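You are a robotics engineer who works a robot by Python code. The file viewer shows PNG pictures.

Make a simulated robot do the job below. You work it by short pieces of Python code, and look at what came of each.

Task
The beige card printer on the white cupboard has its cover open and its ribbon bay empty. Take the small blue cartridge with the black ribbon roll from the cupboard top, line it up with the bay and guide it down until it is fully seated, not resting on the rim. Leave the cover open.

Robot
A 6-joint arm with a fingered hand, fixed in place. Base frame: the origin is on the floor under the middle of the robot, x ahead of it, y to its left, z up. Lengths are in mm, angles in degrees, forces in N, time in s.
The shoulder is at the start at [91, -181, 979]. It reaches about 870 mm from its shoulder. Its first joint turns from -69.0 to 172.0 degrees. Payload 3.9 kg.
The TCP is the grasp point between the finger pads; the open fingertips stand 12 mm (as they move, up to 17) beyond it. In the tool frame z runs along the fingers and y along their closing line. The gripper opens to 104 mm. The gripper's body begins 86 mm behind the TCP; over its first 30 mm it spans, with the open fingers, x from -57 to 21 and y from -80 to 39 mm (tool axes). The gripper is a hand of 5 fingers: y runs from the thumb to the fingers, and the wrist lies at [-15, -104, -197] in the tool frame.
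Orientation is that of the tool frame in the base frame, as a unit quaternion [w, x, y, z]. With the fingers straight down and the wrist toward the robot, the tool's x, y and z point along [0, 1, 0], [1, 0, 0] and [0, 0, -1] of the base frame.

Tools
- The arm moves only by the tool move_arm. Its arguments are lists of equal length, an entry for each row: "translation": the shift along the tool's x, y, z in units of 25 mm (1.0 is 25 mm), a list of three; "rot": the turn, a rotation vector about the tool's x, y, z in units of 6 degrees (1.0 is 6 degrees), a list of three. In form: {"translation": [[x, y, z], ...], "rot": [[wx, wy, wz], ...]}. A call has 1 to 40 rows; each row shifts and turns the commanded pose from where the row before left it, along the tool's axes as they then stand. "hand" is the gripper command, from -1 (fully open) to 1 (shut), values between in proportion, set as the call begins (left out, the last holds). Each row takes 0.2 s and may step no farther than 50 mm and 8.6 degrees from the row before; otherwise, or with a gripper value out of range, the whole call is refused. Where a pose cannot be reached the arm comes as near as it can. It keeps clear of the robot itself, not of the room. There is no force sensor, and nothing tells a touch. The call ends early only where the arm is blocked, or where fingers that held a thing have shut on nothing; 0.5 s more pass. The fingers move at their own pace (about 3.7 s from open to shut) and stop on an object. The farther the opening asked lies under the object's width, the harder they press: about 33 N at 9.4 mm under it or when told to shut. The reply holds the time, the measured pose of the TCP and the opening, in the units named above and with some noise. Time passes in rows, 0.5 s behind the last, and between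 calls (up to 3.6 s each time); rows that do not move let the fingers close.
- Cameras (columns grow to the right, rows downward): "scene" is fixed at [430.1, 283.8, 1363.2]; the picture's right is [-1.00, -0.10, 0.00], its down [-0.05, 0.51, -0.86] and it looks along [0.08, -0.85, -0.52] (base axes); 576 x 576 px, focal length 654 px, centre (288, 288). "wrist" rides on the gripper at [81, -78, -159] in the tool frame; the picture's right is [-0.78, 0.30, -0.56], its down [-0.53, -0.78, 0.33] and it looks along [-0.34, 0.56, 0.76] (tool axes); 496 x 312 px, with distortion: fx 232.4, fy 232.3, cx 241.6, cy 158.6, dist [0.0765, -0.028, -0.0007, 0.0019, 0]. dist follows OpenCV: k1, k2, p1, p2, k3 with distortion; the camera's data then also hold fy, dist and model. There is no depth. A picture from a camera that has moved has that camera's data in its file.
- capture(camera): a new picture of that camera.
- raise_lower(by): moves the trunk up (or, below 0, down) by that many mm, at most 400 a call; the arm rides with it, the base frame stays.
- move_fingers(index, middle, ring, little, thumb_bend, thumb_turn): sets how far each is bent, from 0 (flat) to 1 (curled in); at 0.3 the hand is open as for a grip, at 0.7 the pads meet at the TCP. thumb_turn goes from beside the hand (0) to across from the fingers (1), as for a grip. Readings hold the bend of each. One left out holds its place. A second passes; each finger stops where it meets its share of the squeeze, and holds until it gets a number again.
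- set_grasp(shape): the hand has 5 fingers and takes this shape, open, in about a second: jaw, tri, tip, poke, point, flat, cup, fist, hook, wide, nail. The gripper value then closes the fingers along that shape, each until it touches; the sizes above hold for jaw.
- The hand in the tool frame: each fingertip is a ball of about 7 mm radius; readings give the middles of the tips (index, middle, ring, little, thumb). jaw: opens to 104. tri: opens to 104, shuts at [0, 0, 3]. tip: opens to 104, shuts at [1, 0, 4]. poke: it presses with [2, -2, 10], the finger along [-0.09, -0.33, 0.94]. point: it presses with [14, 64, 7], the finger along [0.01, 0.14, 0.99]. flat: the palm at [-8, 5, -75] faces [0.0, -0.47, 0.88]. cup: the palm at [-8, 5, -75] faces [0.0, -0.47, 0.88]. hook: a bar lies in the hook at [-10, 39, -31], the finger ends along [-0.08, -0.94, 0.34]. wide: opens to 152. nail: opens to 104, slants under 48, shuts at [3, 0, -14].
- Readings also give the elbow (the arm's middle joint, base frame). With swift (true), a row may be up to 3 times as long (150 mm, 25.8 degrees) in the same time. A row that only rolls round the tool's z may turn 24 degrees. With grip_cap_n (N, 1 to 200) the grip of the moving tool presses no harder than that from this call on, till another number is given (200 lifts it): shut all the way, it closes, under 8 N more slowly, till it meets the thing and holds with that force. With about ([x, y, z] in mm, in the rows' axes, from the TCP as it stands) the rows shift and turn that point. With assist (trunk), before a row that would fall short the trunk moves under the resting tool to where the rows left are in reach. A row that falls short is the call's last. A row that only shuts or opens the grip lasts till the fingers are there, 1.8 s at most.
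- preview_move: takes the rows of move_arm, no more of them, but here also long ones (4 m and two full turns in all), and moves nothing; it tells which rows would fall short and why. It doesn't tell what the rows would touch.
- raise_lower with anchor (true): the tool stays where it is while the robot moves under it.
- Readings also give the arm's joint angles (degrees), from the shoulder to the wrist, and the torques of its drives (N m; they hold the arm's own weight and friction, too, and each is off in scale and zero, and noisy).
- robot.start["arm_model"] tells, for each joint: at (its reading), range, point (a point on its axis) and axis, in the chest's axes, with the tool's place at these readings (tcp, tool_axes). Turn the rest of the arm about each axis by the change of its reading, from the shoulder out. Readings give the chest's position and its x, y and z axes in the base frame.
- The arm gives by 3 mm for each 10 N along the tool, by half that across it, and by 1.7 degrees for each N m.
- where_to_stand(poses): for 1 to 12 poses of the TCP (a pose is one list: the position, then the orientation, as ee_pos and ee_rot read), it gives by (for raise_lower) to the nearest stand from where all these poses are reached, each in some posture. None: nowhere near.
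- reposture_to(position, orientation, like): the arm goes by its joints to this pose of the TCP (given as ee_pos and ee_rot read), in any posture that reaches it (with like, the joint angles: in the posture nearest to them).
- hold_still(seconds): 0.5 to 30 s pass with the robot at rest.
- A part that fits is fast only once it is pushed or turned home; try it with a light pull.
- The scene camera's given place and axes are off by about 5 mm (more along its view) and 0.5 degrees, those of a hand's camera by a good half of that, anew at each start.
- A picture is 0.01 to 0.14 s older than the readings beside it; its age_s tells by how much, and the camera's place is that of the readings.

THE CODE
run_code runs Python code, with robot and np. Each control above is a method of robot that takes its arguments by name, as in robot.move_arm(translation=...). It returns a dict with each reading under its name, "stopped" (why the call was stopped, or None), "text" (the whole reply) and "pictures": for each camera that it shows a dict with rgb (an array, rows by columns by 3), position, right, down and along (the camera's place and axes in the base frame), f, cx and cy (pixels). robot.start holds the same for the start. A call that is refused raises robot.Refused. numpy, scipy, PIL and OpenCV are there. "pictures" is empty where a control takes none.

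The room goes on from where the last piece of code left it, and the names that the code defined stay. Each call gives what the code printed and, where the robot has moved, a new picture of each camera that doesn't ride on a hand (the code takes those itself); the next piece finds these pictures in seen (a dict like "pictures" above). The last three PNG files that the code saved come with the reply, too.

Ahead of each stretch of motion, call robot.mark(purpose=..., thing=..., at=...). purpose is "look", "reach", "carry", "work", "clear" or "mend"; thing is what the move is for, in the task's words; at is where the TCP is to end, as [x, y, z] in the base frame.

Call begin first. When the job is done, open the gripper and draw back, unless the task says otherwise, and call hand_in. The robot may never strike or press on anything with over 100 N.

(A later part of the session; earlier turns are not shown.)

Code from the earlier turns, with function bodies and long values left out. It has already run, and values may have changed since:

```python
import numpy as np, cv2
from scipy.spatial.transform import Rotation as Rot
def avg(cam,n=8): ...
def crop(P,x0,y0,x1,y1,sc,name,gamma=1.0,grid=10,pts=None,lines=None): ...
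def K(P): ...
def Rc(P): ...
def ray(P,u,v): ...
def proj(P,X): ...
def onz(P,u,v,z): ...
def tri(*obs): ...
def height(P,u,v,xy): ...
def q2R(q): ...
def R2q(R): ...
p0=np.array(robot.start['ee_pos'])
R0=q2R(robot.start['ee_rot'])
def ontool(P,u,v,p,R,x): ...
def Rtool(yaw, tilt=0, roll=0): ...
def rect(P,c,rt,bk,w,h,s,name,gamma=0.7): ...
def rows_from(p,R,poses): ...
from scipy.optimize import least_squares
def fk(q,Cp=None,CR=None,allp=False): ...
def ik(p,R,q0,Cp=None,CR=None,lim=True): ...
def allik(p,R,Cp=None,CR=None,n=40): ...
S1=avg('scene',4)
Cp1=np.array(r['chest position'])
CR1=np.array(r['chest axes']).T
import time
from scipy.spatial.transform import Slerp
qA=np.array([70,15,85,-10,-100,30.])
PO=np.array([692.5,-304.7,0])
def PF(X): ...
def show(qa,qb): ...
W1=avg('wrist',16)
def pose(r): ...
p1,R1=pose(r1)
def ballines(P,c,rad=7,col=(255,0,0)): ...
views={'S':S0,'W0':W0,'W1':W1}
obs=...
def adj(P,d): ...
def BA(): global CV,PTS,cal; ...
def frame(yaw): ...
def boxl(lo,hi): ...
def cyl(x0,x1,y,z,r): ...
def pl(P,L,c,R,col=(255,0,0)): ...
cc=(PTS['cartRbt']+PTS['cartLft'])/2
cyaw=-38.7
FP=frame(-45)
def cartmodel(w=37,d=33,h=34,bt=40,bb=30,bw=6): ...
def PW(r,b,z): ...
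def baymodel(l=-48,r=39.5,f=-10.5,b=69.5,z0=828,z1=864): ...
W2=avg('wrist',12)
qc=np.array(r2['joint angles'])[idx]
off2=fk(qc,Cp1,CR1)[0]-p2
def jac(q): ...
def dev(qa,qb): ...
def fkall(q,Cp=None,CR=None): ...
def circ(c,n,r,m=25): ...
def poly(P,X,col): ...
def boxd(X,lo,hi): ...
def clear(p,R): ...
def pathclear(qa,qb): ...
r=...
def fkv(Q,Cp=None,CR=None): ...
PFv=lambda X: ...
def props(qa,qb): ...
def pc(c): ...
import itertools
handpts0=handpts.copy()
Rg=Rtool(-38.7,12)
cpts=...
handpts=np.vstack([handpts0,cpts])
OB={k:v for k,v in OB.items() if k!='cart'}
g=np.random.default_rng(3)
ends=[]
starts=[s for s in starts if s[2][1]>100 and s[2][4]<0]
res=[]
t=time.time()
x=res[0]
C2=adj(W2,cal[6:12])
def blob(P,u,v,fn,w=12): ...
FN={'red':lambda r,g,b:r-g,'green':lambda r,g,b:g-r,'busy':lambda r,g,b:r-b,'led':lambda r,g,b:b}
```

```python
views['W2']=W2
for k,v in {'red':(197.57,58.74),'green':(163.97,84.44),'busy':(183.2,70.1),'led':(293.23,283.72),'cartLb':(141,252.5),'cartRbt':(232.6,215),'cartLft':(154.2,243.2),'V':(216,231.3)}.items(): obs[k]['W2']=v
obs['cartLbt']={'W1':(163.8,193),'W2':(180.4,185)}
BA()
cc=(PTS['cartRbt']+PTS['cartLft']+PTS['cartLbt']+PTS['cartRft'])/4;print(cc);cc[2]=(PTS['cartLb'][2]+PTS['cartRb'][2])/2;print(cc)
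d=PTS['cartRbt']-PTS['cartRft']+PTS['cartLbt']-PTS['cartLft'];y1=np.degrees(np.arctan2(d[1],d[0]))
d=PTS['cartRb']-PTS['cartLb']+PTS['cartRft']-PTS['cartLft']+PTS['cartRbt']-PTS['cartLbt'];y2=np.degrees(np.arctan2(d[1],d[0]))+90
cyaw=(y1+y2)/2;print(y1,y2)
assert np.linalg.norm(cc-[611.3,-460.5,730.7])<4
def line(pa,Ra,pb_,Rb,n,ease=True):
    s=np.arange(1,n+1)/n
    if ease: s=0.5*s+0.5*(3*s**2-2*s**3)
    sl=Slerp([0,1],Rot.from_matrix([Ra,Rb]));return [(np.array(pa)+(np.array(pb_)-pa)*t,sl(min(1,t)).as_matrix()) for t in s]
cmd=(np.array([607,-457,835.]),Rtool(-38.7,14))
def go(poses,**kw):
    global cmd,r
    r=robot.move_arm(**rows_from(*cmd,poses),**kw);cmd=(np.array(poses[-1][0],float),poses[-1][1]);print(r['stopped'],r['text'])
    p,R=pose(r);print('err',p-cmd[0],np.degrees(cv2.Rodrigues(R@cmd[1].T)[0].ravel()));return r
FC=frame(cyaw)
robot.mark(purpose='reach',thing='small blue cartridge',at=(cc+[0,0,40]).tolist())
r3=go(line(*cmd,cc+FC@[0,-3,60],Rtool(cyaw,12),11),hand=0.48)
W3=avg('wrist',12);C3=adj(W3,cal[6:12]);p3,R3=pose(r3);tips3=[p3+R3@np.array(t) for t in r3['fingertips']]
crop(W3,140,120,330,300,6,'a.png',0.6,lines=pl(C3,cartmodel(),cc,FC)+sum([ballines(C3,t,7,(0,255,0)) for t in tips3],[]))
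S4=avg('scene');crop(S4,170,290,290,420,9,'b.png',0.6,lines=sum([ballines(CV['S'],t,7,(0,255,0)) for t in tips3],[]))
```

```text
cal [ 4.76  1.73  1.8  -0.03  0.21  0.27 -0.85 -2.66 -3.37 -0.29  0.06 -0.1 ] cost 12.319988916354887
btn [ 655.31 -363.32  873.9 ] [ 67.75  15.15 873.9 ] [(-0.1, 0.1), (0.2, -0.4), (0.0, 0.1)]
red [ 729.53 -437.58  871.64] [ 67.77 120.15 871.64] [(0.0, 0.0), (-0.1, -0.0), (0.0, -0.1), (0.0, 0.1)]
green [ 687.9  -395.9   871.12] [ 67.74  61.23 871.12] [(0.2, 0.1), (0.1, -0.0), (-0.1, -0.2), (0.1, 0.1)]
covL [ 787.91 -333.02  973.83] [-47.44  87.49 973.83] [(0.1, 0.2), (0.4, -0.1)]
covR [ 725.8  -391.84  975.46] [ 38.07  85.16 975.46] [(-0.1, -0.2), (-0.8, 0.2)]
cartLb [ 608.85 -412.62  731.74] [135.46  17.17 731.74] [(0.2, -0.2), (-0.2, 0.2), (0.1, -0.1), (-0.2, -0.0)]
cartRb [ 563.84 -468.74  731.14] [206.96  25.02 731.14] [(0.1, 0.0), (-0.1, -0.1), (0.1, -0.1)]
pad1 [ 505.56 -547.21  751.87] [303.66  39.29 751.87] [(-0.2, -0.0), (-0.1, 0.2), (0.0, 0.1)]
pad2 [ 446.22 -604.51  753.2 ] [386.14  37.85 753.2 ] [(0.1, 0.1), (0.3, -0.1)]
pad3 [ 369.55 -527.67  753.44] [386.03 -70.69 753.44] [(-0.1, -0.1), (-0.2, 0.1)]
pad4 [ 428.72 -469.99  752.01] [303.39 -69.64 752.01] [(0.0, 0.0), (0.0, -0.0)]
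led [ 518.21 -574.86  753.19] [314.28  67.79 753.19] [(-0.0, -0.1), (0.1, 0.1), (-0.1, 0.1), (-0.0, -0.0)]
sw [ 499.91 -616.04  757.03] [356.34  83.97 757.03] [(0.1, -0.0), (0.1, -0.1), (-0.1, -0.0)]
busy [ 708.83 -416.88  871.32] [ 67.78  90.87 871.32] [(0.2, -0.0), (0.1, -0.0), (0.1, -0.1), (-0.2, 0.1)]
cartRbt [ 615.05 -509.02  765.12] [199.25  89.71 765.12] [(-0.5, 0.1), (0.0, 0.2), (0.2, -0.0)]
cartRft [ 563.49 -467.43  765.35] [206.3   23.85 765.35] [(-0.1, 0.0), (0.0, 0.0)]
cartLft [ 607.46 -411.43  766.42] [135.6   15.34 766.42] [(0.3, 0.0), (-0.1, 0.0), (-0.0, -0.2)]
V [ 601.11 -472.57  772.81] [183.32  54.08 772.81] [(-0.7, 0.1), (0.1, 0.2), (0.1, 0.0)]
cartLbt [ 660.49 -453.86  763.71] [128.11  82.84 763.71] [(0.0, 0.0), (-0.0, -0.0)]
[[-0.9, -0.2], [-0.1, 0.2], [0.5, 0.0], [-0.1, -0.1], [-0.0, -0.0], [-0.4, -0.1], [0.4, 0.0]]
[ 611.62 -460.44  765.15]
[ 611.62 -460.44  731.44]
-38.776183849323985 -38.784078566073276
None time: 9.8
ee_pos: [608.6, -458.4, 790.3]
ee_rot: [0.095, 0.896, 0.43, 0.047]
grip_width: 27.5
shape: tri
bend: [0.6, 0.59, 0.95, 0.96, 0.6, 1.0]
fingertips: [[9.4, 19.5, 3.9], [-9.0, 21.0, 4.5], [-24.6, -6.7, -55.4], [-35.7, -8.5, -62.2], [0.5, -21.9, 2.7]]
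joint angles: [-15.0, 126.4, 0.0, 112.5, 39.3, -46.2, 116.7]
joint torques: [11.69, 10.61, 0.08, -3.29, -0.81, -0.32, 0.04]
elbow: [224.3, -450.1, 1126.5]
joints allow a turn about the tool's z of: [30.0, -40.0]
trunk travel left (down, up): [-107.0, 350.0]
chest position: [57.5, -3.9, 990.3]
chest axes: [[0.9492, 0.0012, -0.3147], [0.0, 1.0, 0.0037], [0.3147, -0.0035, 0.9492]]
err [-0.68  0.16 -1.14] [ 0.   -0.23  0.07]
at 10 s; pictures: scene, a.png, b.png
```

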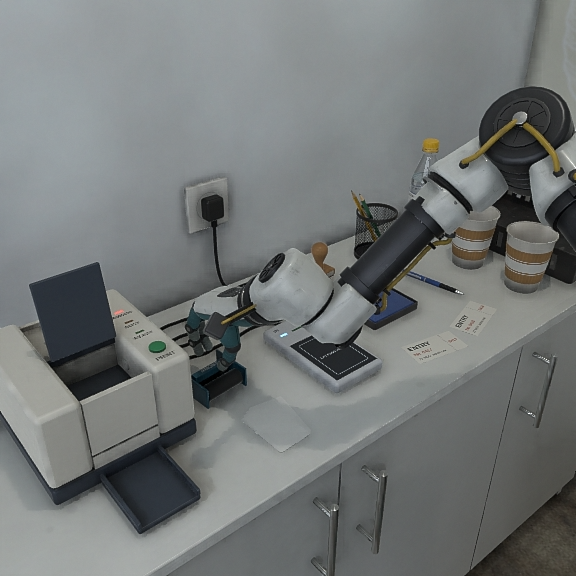

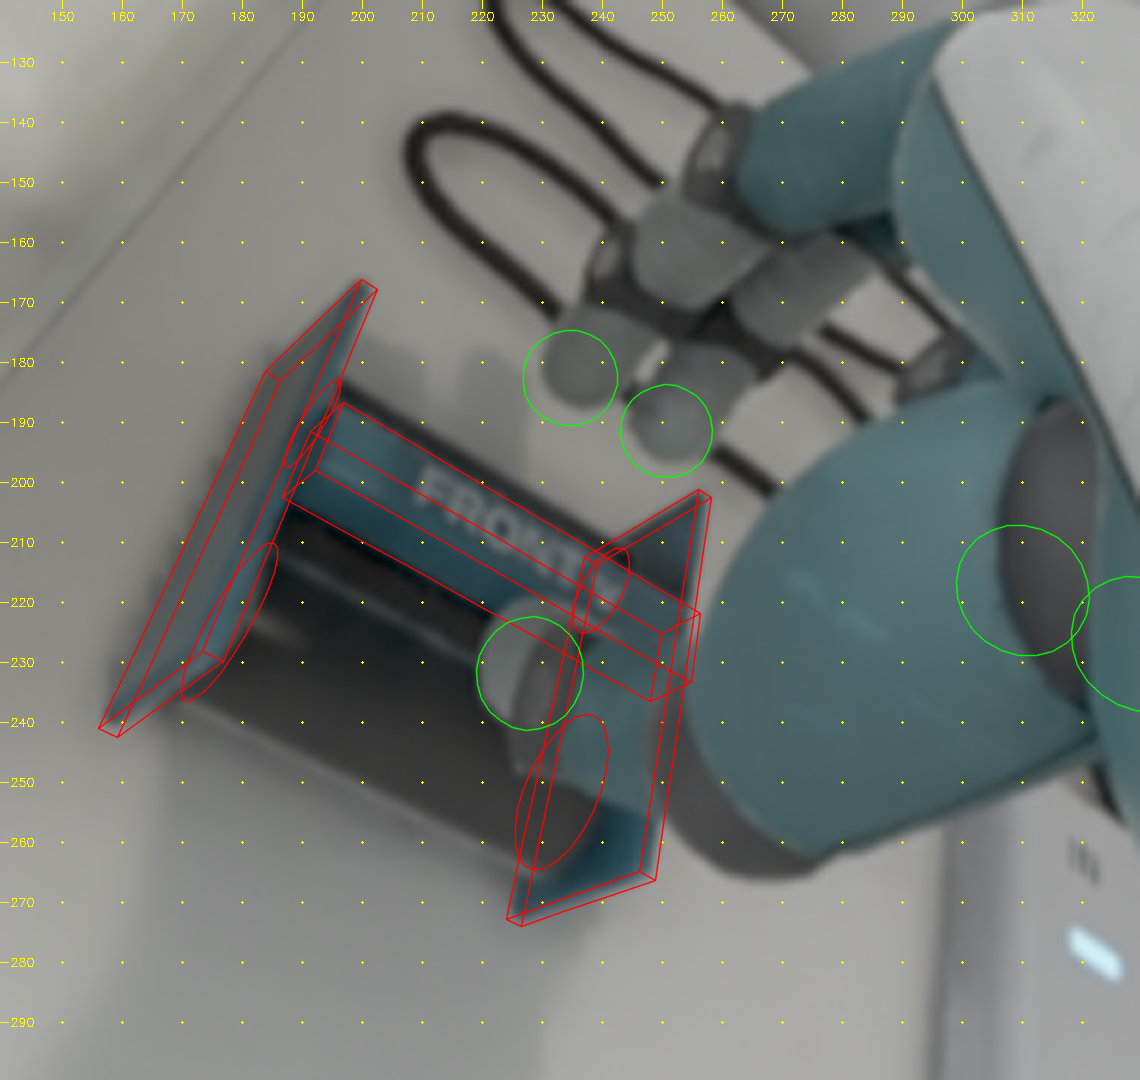

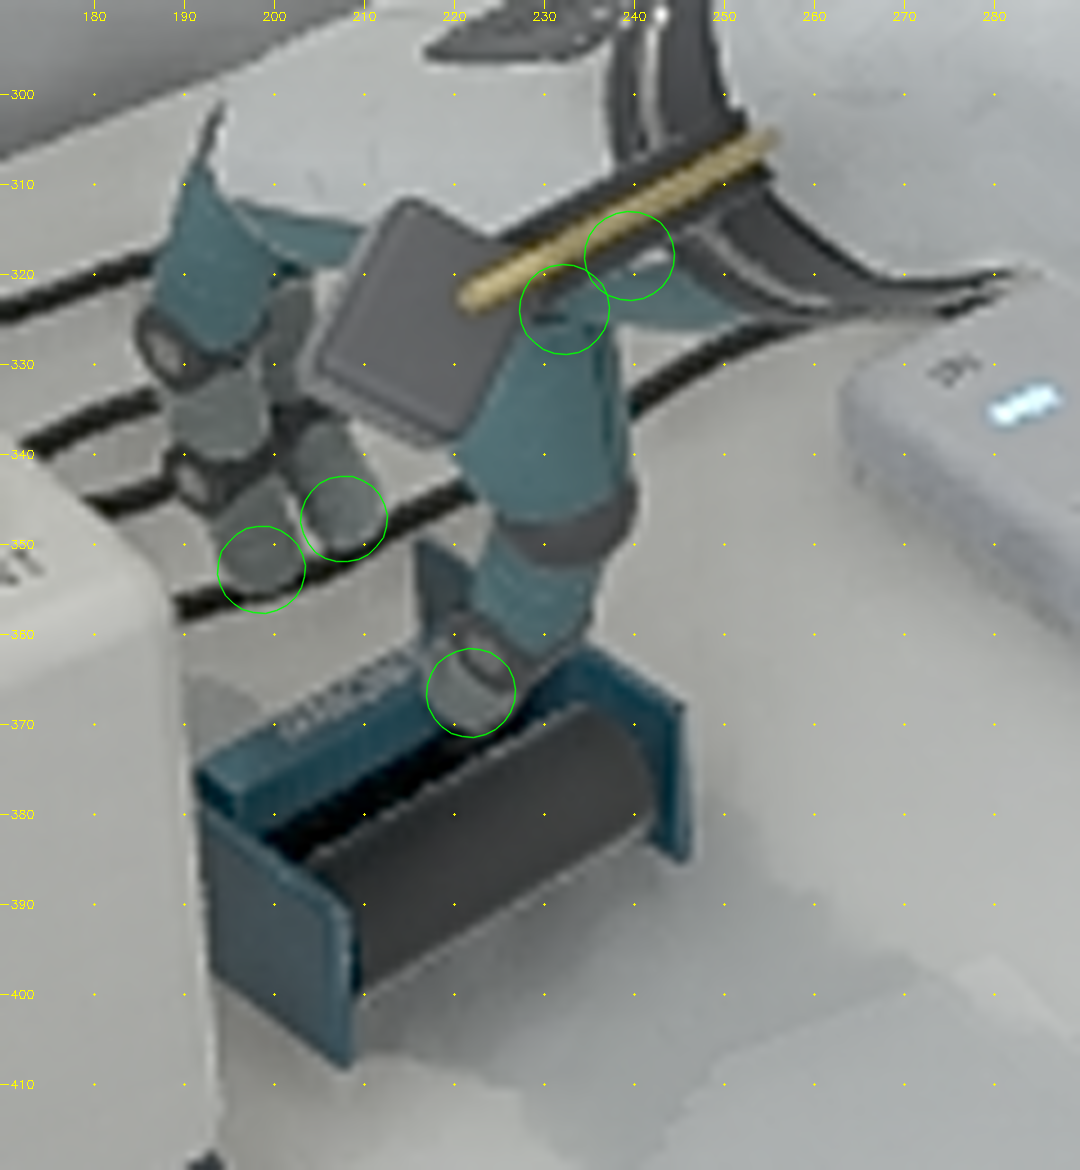

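```python
T3=lambda X:R3.T@(X-p3)
for n,a,b in(('pip',(188,329),(257.7,145)),('dip',(191,343.5),(240.3,164.5))):
    X,e=tri((CV['S'],*a),(C3,*b));print(n,T3(X),e)
for n,a,b in(('pip open',(180.2,271),(264.6,136)),('dip open',(177.3,282),(250.3,141.5))):
    X,e=tri((CV['S'],*a),(CV['W1'],*b));print(n,R1.T@(X-p1),e)
for n,(u,v),x in[('ipip',(476.5,168.5),18),('idip',(462.7,190.3),17),('imcp',(497,126),10),('mdip',(450.3,183.5),-1),('mpip',(456.4,157.2),0),('mprox',(486,124.5),-9),('mpipc',(455,154.5),-9)]:
    print(n,ontool(CV['S'],u,v,p0,R0,x))
# bay fit from edges in all views
def bayfit(E,x0):
    keys=list(x0)
    def f(x):
        m=dict(zip(keys,x));F=frame(m['yaw']);res=[]
        for P,(u,v),e in E:
            k=e.index(None);a=np.array([0 if c is None else m[c] for c in e],float);A=PO+F@a;D=F[:,k]
            n=np.cross(A-P['position'],D);n/=np.linalg.norm(n);res.append(n@ray(P,u,v)*P['f'])
        return np.r_[res,(x-np.array(list(x0.values())))*0.02,(m['yaw']+45)*2]
    s=least_squares(f,list(x0.values()));print({k:round(float(v),1) for k,v in zip(keys,s.x)},s.fun[:len(E)].round(1));return dict(zip(keys,s.x))
Sx=CV['S'];A0=CV['W0'];A1=CV['W1'];A2=CV['W2']
E=[(Sx,(117.5,364.4),(None,'b','z0')),(Sx,(80,380),(None,'b','z0')),(A1,(84.5,108.7),(None,'b','z0')),(A1,(0,51.3),(None,'b','z0')),(A2,(94,75),(None,'b','z0')),(A2,(20,20.3),(None,'b','z0')),
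(Sx,(117.5,364.4),('r',None,'z0')),(Sx,(130.7,377.2),('r',None,'z0')),(A0,(224,55.5),('l',None,'z0')),(A0,(233,56.7),('l',None,'z0')),(A2,(3,15),('l',None,'z0')),
(Sx,(114,342.3),(None,'b','z1')),(Sx,(55,366.5),(None,'b','z1')),(A2,(129.5,58.5),(None,'b','z1')),(A2,(58.5,0),(None,'b','z1')),
(Sx,(80,400),(None,'f','z2')),(Sx,(130,377.6),(None,'f','z2')),(A2,(18,110.7),(None,'f','z2')),(A2,(0,99.3),(None,'f','z2')),(A0,(227.7,71),(None,'f','z2')),(A0,(221.5,55),(None,'f','z2')),
(Sx,(52,361.5),(None,'cb','cz')),(Sx,(115,336.5),(None,'cb','cz')),(A1,(100,87),(None,'cb','cz')),(A1,(0,14),(None,'cb','cz')),(A2,(130,46.5),(None,'cb','cz')),(A2,(72.5,0),(None,'cb','cz'))]
bay=bayfit(E,dict(yaw=-45,l=-44.5,r=37.5,f=-4,b=75,z0=823,z1=860,z2=860,cb=72,cz=868))
```

```text
pip [ 21.73  32.42 -40.2 ] [array([0. , 0.2]), array([ 0.5, -0.3])]
dip [ 17.84  27.57 -13.21] [array([0.2, 0.2]), array([ 0.2, -0.5])]
pip open [ 18.98  41.88 -40.15] [array([0.3, 0.2]), array([ 0.2, -0.6])]
dip open [ 18.53  48.96 -17.03] [array([0.4, 0.2]), array([ 0.1, -0.7])]
ipip [ 18.    46.86 -37.35]
idip [ 17.    56.75 -13.69]
imcp [ 10.    32.44 -77.59]
mdip [ -1.    66.9  -13.32]
mpip [  0.    64.65 -41.8 ]
mprox [ -9.    39.08 -73.09]
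mpipc [ -9.    64.94 -41.45]
{'yaw': -44.9, 'l': -46.7, 'r': 38.8, 'f': -10.8, 'b': 79.7, 'z0': 820.5, 'z1': 856.1, 'z2': 865.9, 'cb': 67.8, 'cz': 872.5} [ 0.1 -0.2 -0.1  0.1 -0.3  0.3 -0.3  0.3 -0.4 -0.3  0.3 -0.2  0.1  0.2 -0.1  0.3  0.  -0.   0.1 -0.6 -0.4 -0.6 -0.5 -0.   0.1 -0.1  0.7]
at 10 s; pictures: none, as the robot has not moved
```

```python
X,e=tri((Sx,115.5,336),(A1,101.5,88),(A2,131,47));print(PF(X),e)
X,e=tri((A1,101.5,88),(A2,131,47));print(PF(X),e)
for z in(873,869,866): print(z,PF(onz(Sx,115.5,336,z)),PF(onz(Sx,51.5,361.5,z)),PF(onz(A1,101.5,88,z)),PF(onz(A2,131,47,z)),PF(onz(A0,241.5,45,z)))
crop(W1,70,50,140,115,14,'a.png',0.55)
crop(W2,100,10,170,75,14,'b.png',0.55)
S4b=avg('scene',24);crop(S4b,35,315,135,390,12,'c.png',0.55)
X,e=tri((Sx,221,362.5),(C3,228,236));print('thumb ip',T3(X),e)
```

```text
[ 38.02  68.66 872.4 ] [array([0.3, 0.3]), array([-0.2, -1. ]), array([0.4, 0.1])]
[ 38.6   67.39 873.16] [array([-0.4, -0.3]), array([0.4, 0.3])]
873 [ 37.74  68.89 873.  ] [-47.12  68.78 873.  ] [ 38.82  67.57 873.  ] [ 38.22  67.57 873.  ] [-42.4   66.67 873.  ]
869 [ 39.9   74.41 869.  ] [-45.65  74.3  869.  ] [ 37.26  70.79 869.  ] [ 35.83  73.35 869.  ] [-46.45  71.38 869.  ]
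866 [ 41.53  78.55 866.  ] [-44.55  78.44 866.  ] [ 36.09  73.2  866.  ] [ 34.03  77.68 866.  ] [-49.48  74.91 866.  ]
thumb ip [ 13.52 -32.96 -23.77] [array([ 0.6, -0.3]), array([-0.9, -1. ])]
at 10 s; pictures: a.png, b.png, c.png
```

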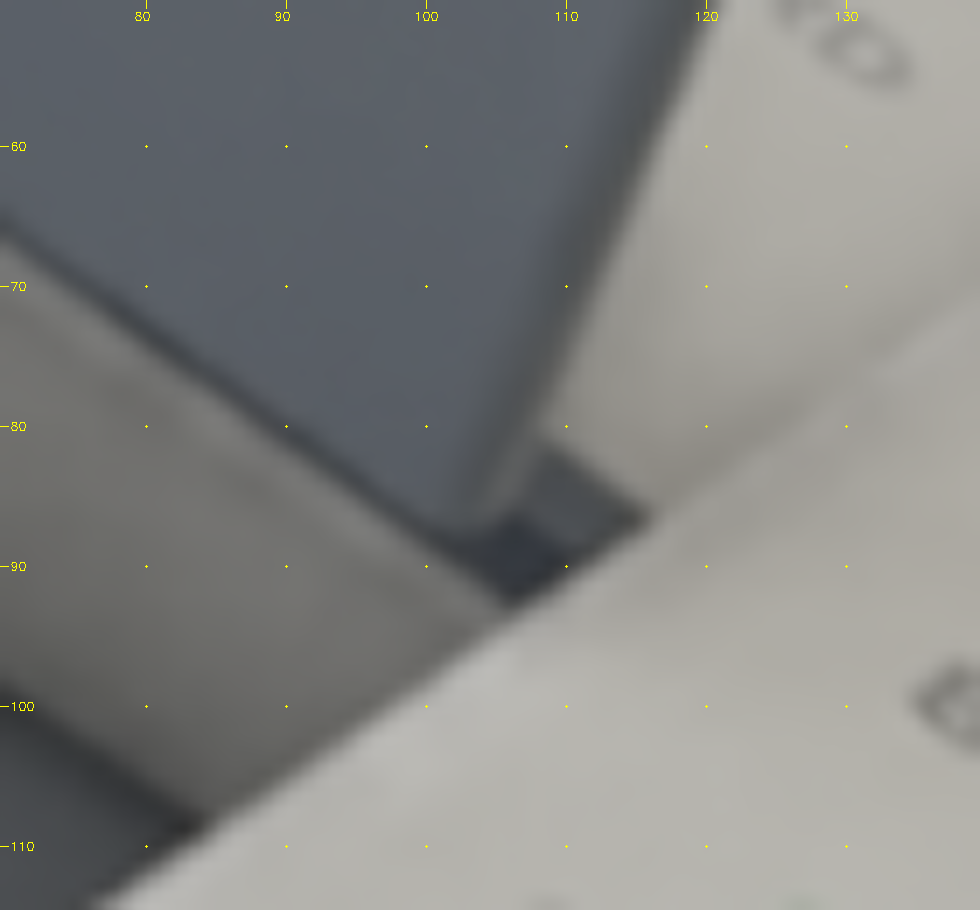

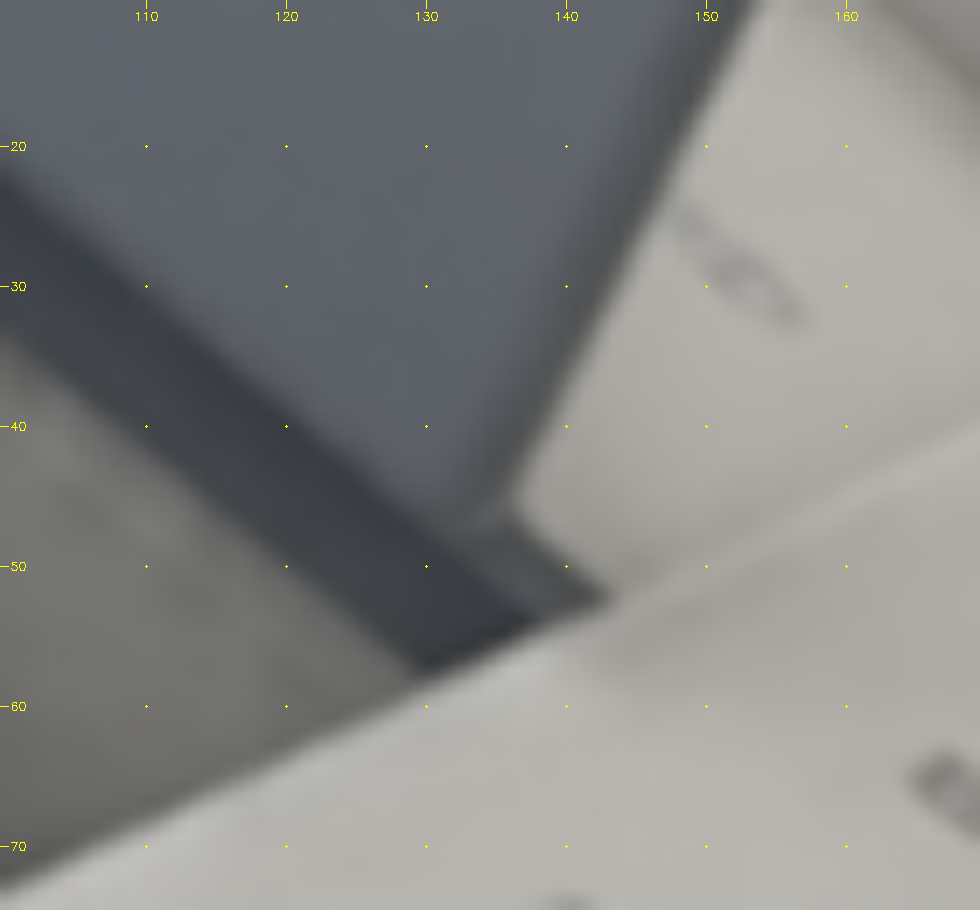

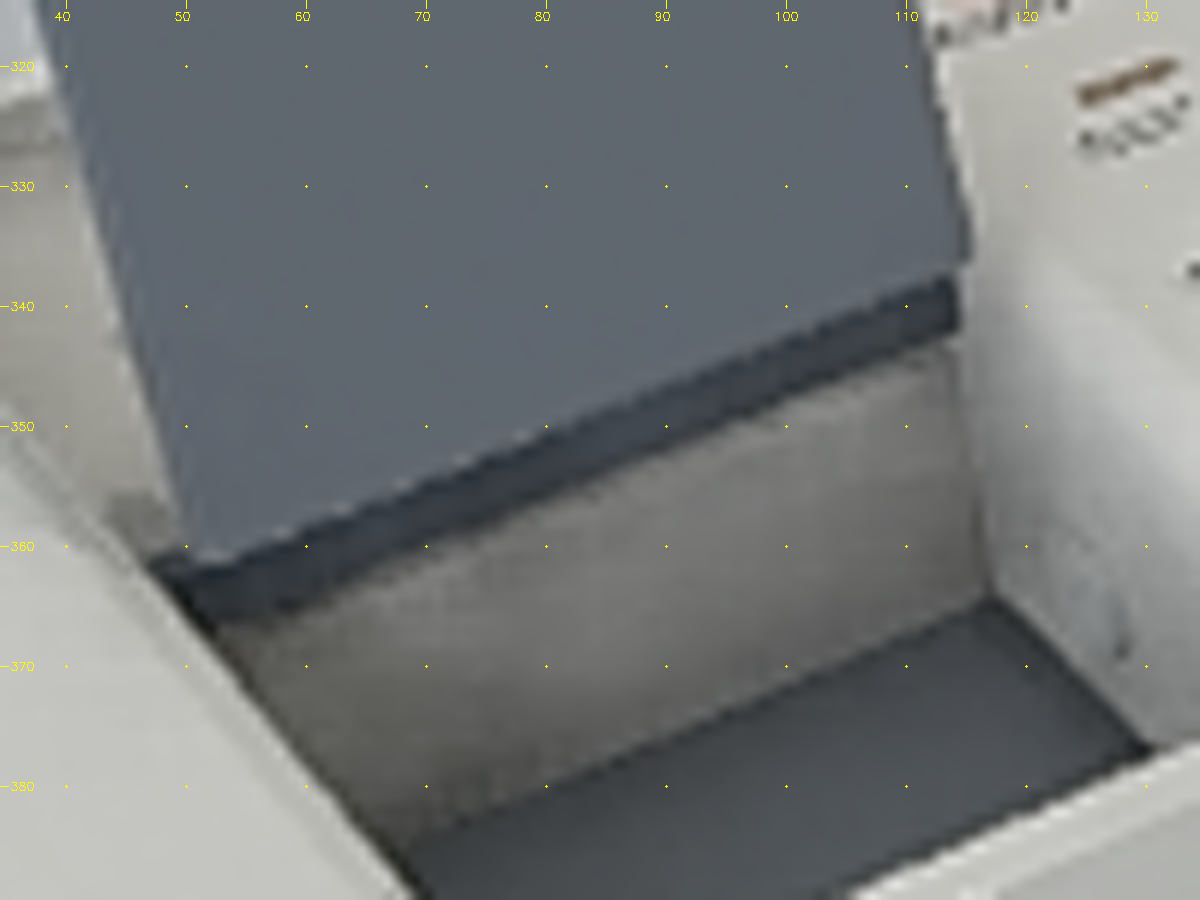

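```python
def fingerl(P,p,R,J,col):
    L=[]
    for c,rad in J: L+=ballines(P,p+R@np.array(c),rad,col)
    return L
J=[((-9,21,4.5),6.5),((-9,35,-7.5),7.5),((-9,47,-32.5),8.5),((-9,31,-83),9)]
crop(W3,220,120,320,210,11,'a.png',0.55,lines=fingerl(C3,p3,R3,J,(255,0,0)))
crop(S4b,175,290,245,370,13,'b.png',0.55,lines=fingerl(Sx,p3,R3,J,(255,0,0)))
J0=[((-9,59,3.1),6.5),((-9,66,-13.3),7.5),((-9,64.7,-41.6),8.5),((-9,31,-83),9)]
crop(S1,430,90,530,220,8,'c.png',0.6,lines=fingerl(Sx,p0,R0,J0,(255,0,0)))
```

```text
at 10 s; pictures: a.png, b.png, c.png
```

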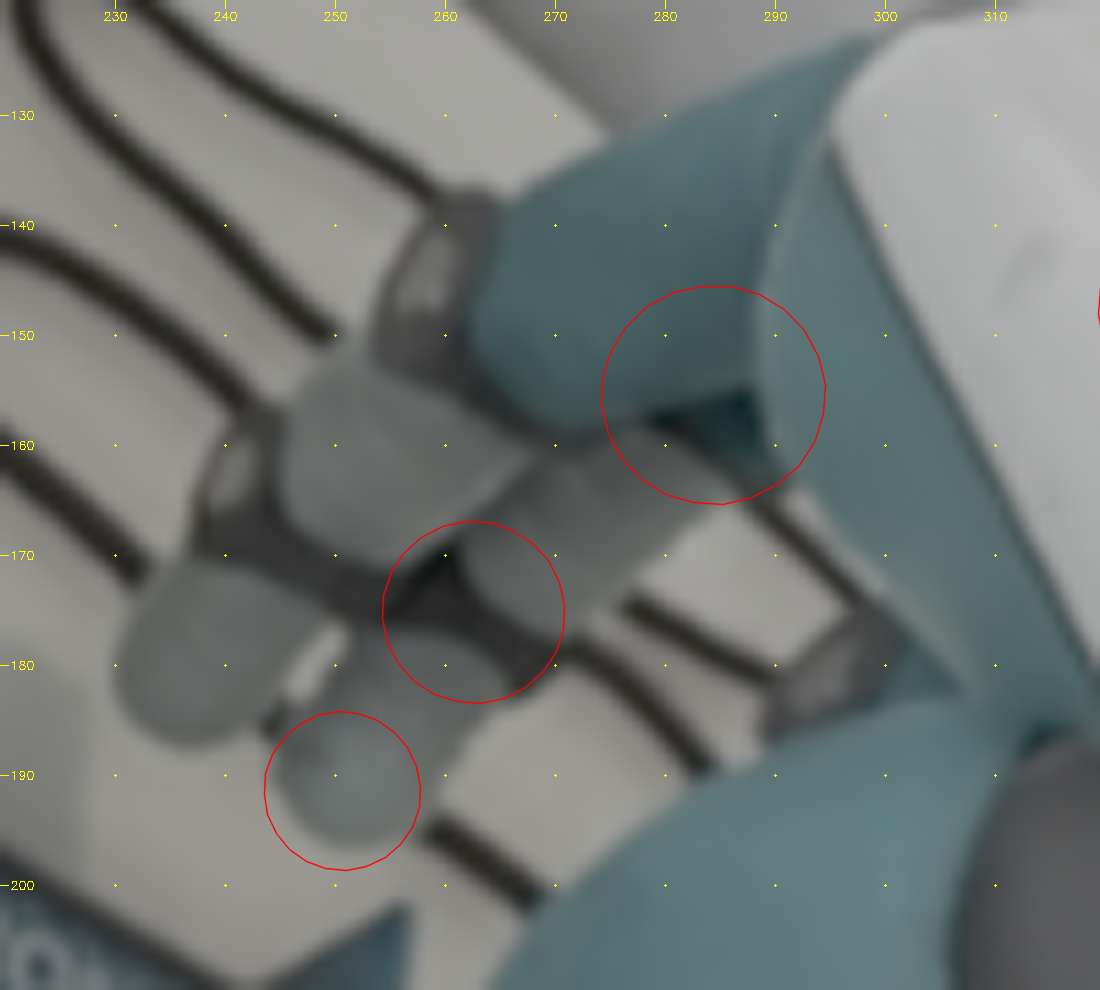

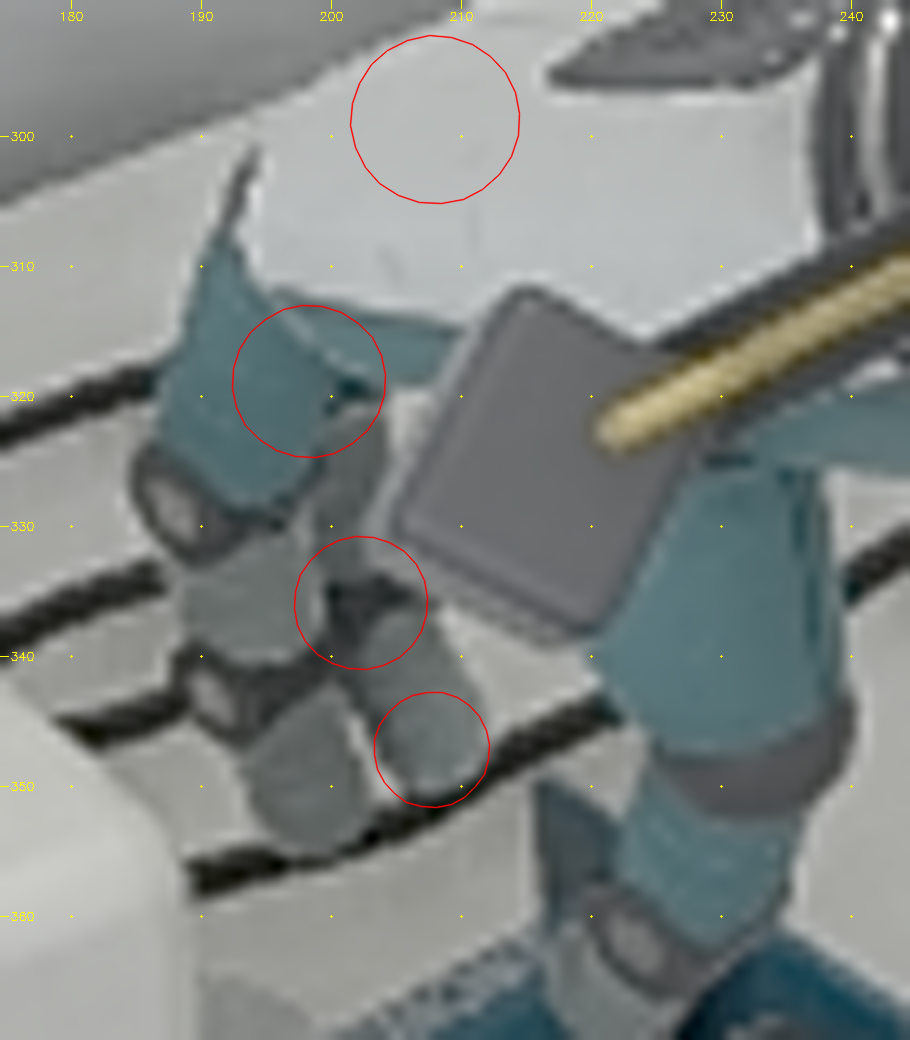

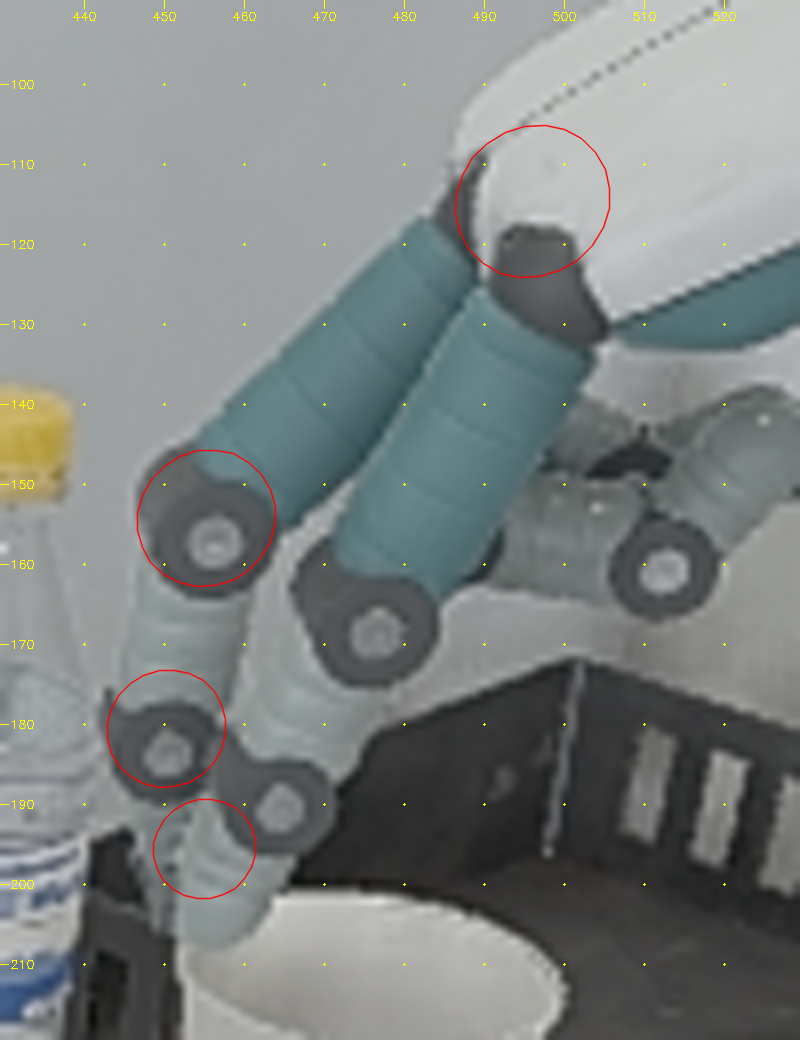

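```python
bias=np.array([-0.4,0.2,-1.0])
Rg=Rtool(cyaw,11);pg=cc+FC@[0,0,35.8]-Rg@[0,0,3.4]
print(pg)
robot.mark(purpose='reach',thing='small blue cartridge',at=pg.tolist())
r=go(line(*cmd,pg-bias,Rg,4),hand=0.58,grip_cap_n=18)
if r['stopped'] is None:
    r=go([cmd],hand=1)
r4=r;W4=avg('wrist',12);C4=adj(W4,cal[6:12]);p4,R4=pose(r4);tips4=[p4+R4@np.array(t) for t in r4['fingertips']]
print([FC.T@(t-cc) for t in tips4])
crop(W4,150,140,290,280,8,'a.png',0.55,lines=pl(C4,cartmodel(),cc,FC)+sum([ballines(C4,t,7,(0,255,0)) for t in tips4],[]))
S5=avg('scene');crop(S5,175,320,275,420,11,'b.png',0.6)
crop(W4,150,140,290,280,8,'c.png',0.55)
```

```text
[ 611.11 -460.03  770.58]
None time: 11.0
ee_pos: [610.4, -458.0, 773.9]
ee_rot: [0.086, 0.897, 0.431, 0.04]
grip_width: 22.6
shape: tri
bend: [0.62, 0.62, 0.95, 0.96, 0.61, 1.0]
fingertips: [[9.1, 16.9, 3.8], [-9.0, 18.4, 2.3], [-24.6, -6.7, -55.4], [-37.2, -7.6, -61.7], [0.2, -17.9, 3.4]]
joint angles: [-18.2, 127.5, 0.0, 110.7, 39.0, -44.1, 118.4]
joint torques: [10.3, 9.39, 0.05, -2.87, -0.34, -0.19, -0.08]
elbow: [233.8, -445.1, 1124.0]
joints allow a turn about the tool's z of: [30.0, -40.0]
trunk travel left (down, up): [-107.0, 350.0]
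chest position: [56.9, -3.3, 990.5]
chest axes: [[0.9494, 0.0009, -0.3141], [0.0, 1.0, 0.0031], [0.3141, -0.0029, 0.9494]]
err [-1.11  2.23  2.32] [-0.04  0.17  0.09]
None time: 12.8
ee_pos: [611.1, -459.7, 772.0]
ee_rot: [0.084, 0.898, 0.43, 0.04]
grip_width: 11.9
shape: tri
bend: [0.65, 0.66, 0.99, 1.0, 0.67, 1.0]
fingertips: [[8.1, 13.7, 2.9], [-10.0, 13.3, 3.1], [-23.6, -7.1, -61.7], [-36.1, -8.1, -68.1], [1.3, -7.7, 1.4]]
joint angles: [-18.3, 127.4, 0.0, 110.8, 38.8, -44.2, 118.6]
joint torques: [12.75, 9.9, 0.14, -3.26, -0.71, -0.43, 0.0]
elbow: [234.3, -443.5, 1123.8]
joints allow a turn about the tool's z of: [30.0, -40.0]
trunk travel left (down, up): [-107.0, 350.0]
chest position: [57.6, -4.0, 990.3]
chest axes: [[0.9491, 0.0012, -0.3148], [0.0, 1.0, 0.0037], [0.3148, -0.0035, 0.9491]]
err [-0.41  0.53  0.42] [ 0.18  0.27 -0.05]
[array([-8.34, 13.14, 40.25]), array([ 9.76, 12.77, 39.98]), array([ 23.31, -19.3 ,  99.89]), array([ 35.81, -21.47, 106.  ]), array([-1.55, -8.17, 37.76])]
at 13 s; pictures: scene, a.png, b.png, c.png
```

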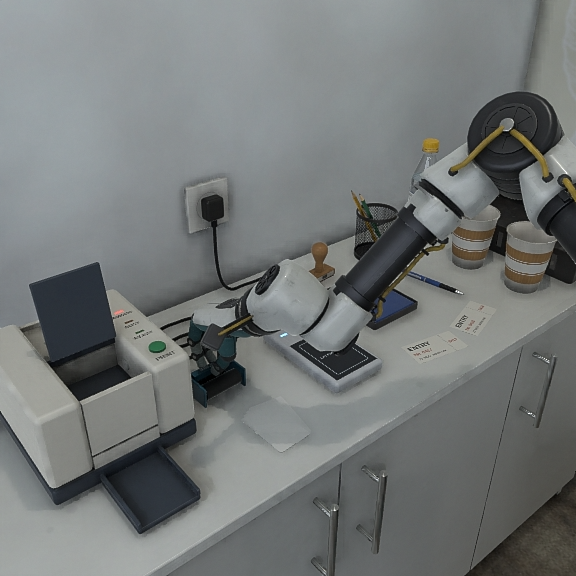

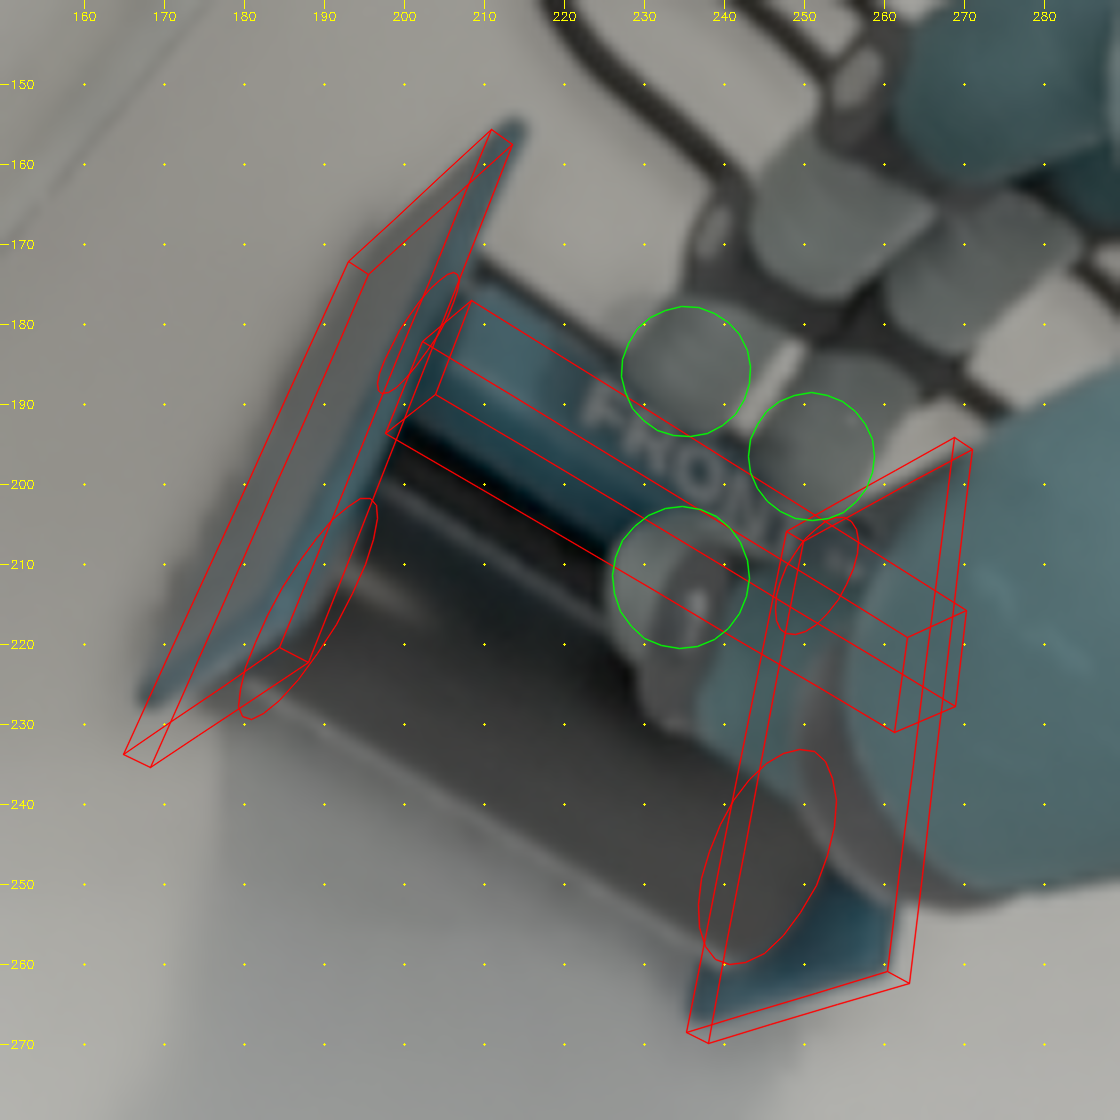

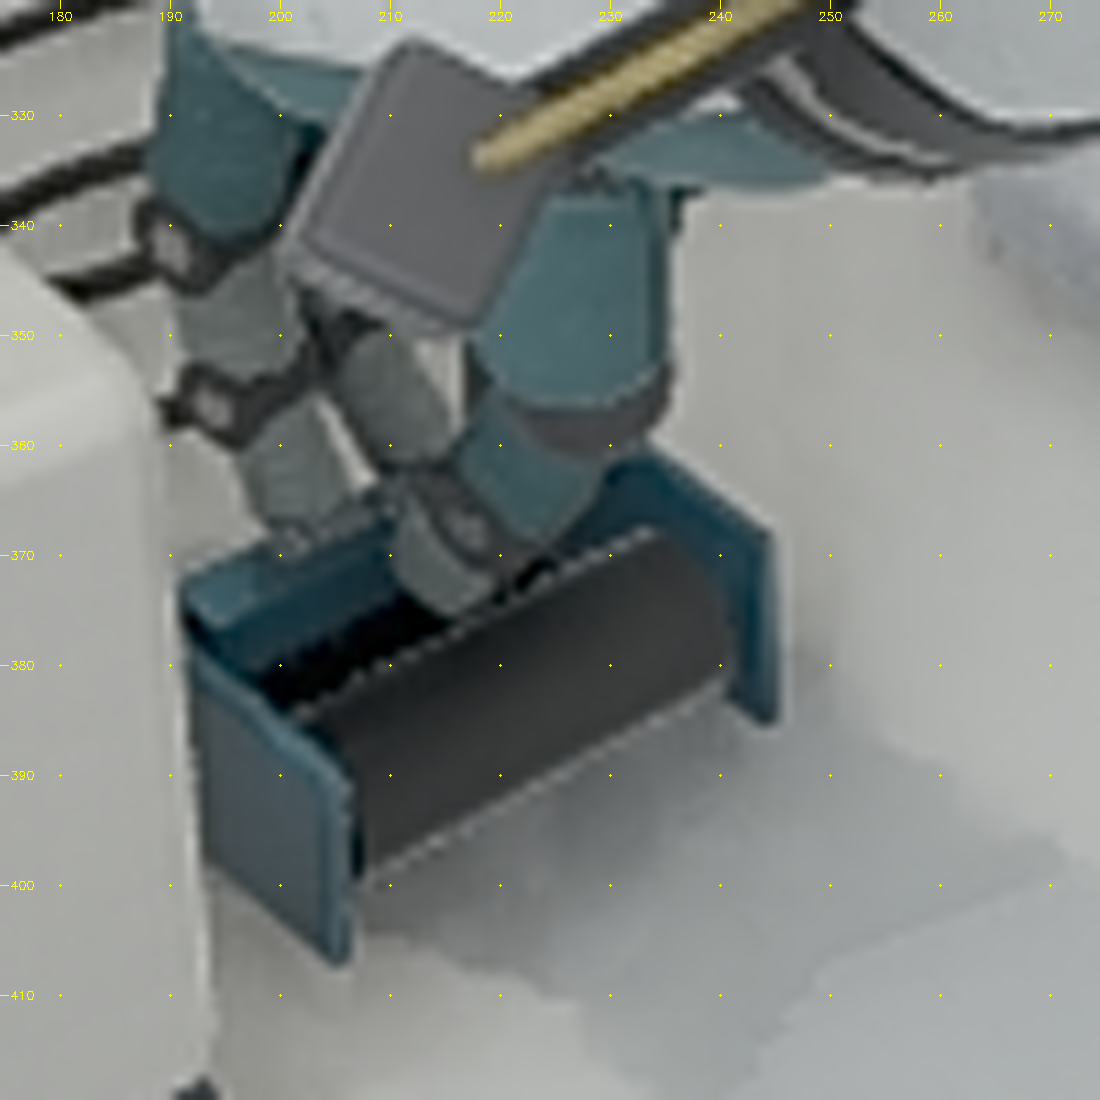

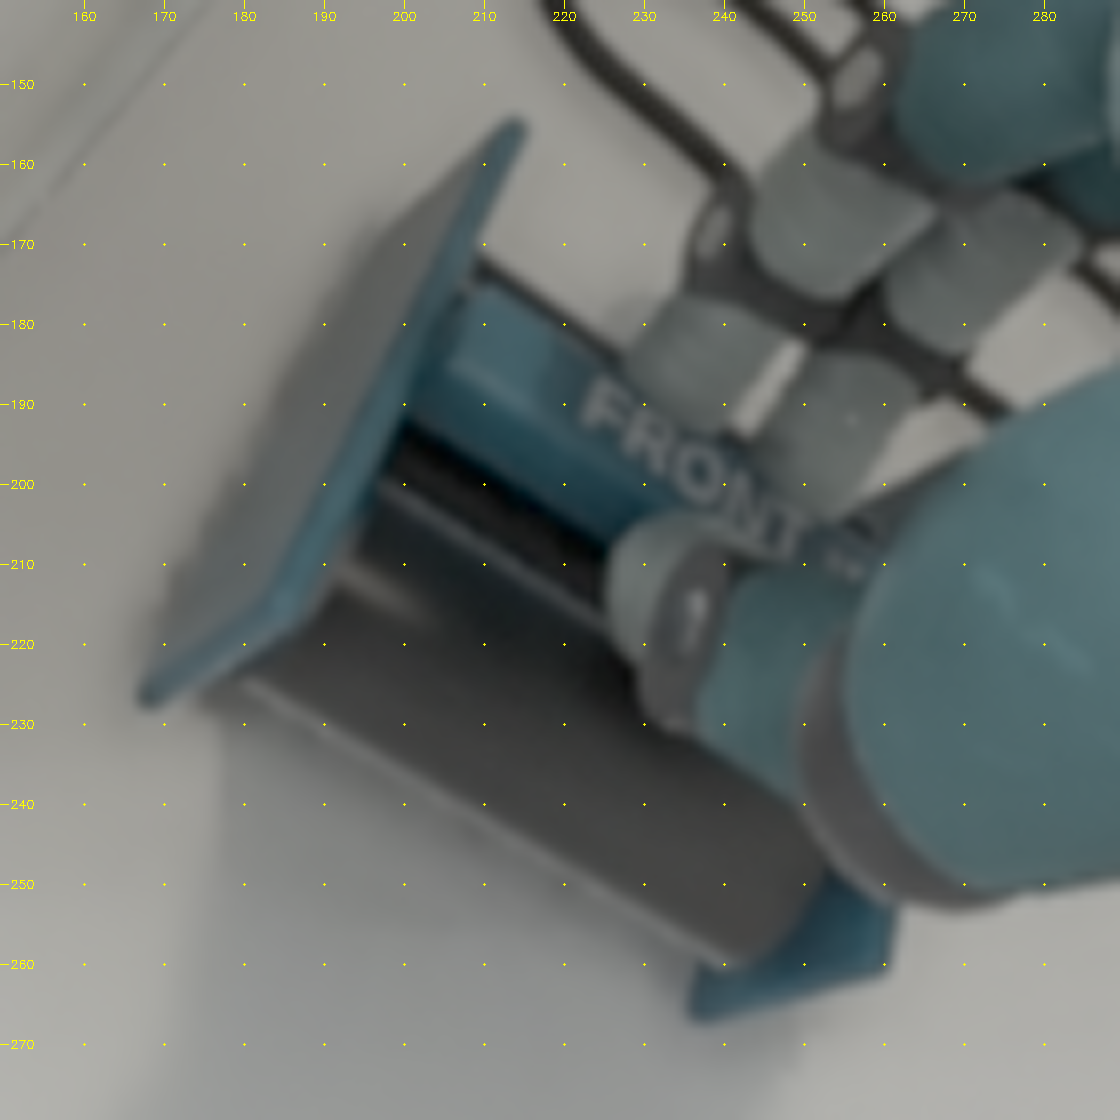

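```python
CM={k:FC.T@(PTS[k]-cc) for k in('cartLb','cartRb','cartLft','cartRft','cartLbt','cartRbt','V')}
CM['cartLbt']=FC.T@(onz(A2,180.4,185,cc[2]+34)-cc)
CM['O']=FC.T@(onz(A2,200.3,222.5,cc[2]+40.7)-cc)
CM['barL']=FC.T@(onz(Sx,195.8,378,cc[2]+40.3)-cc)
print(CM)
def fitcart(O,c0,R0_):
    def f(x):
        R=cv2.Rodrigues(np.radians(x[3:]))[0]@R0_
        return np.concatenate([proj(P,c0+x[:3]+R@CM[k])[0]-uv for P,k,uv in O])
    s=least_squares(f,np.zeros(6));R=cv2.Rodrigues(np.radians(s.x[3:]))[0]@R0_;print('res',s.fun.round(1));return c0+s.x[:3],R
O=[(C4,'cartLb',(167.3,227.3)),(C4,'cartRb',(236,266.8)),(C4,'cartLft',(184.5,216.5)),(C4,'cartRft',(260,260.5)),(C4,'cartLbt',(214,154.2)),(C4,'O',(237.2,199.3)),
(Sx,'cartLb',(205.6,407.6)),(Sx,'cartRb',(244.5,385.5)),(Sx,'cartLft',(205.3,390)),(Sx,'cartRft',(244.2,368.2)),(Sx,'barL',(194.8,376.7))]
c4,RC4=fitcart(O,cc,FC)
print(FC.T@(c4-cc),np.degrees(cv2.Rodrigues(FC.T@RC4)[0].ravel()))
print([RC4.T@(t-c4) for t in tips4])
crop(W4,150,140,290,280,8,'a.png',0.55,lines=pl(C4,cartmodel(),c4,RC4))
crop(S5,175,320,275,420,11,'b.png',0.6,lines=pl(Sx,cartmodel(),c4,RC4)+sum([ballines(Sx,t,7,(0,255,0)) for t in tips4],[]))
```

```text
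{'cartLb': array([-35.54, -32.11,   0.3 ]), 'cartRb': array([ 36.39, -32.05,  -0.3 ]), 'cartLft': array([-35.6 , -33.94,  34.98]), 'cartRft': array([ 35.6 , -33.14,  33.91]), 'cartLbt': array([-36.09,  32.67,  34.  ]), 'cartRbt': array([35.73, 33.1 , 33.69]), 'V': array([16.04, -0.6 , 41.37]), 'O': array([-3.29,  0.16, 40.7 ]), 'barL': array([-34.24,  -6.75,  40.3 ])}
res [-0.   0.6  0.2 -0.   0.5  0.3 -0.2  0.4  0.3 -0.2  0.2 -0.6 -0.2  0.1 -0.2  0.2 -0.4  0.  -0.3  0.3 -0.8  0.5]
[-0.2   2.51  0.75] [ 1.64 -0.57 -2.72]
[array([-8.27, 11.37, 39.27]), array([ 9.83, 11.84, 38.82]), array([ 25.44, -17.81,  99.46]), array([ 38.08, -19.21, 105.5 ]), array([-0.5 , -9.66, 37.31])]
at 13 s; pictures: a.png, b.png
```

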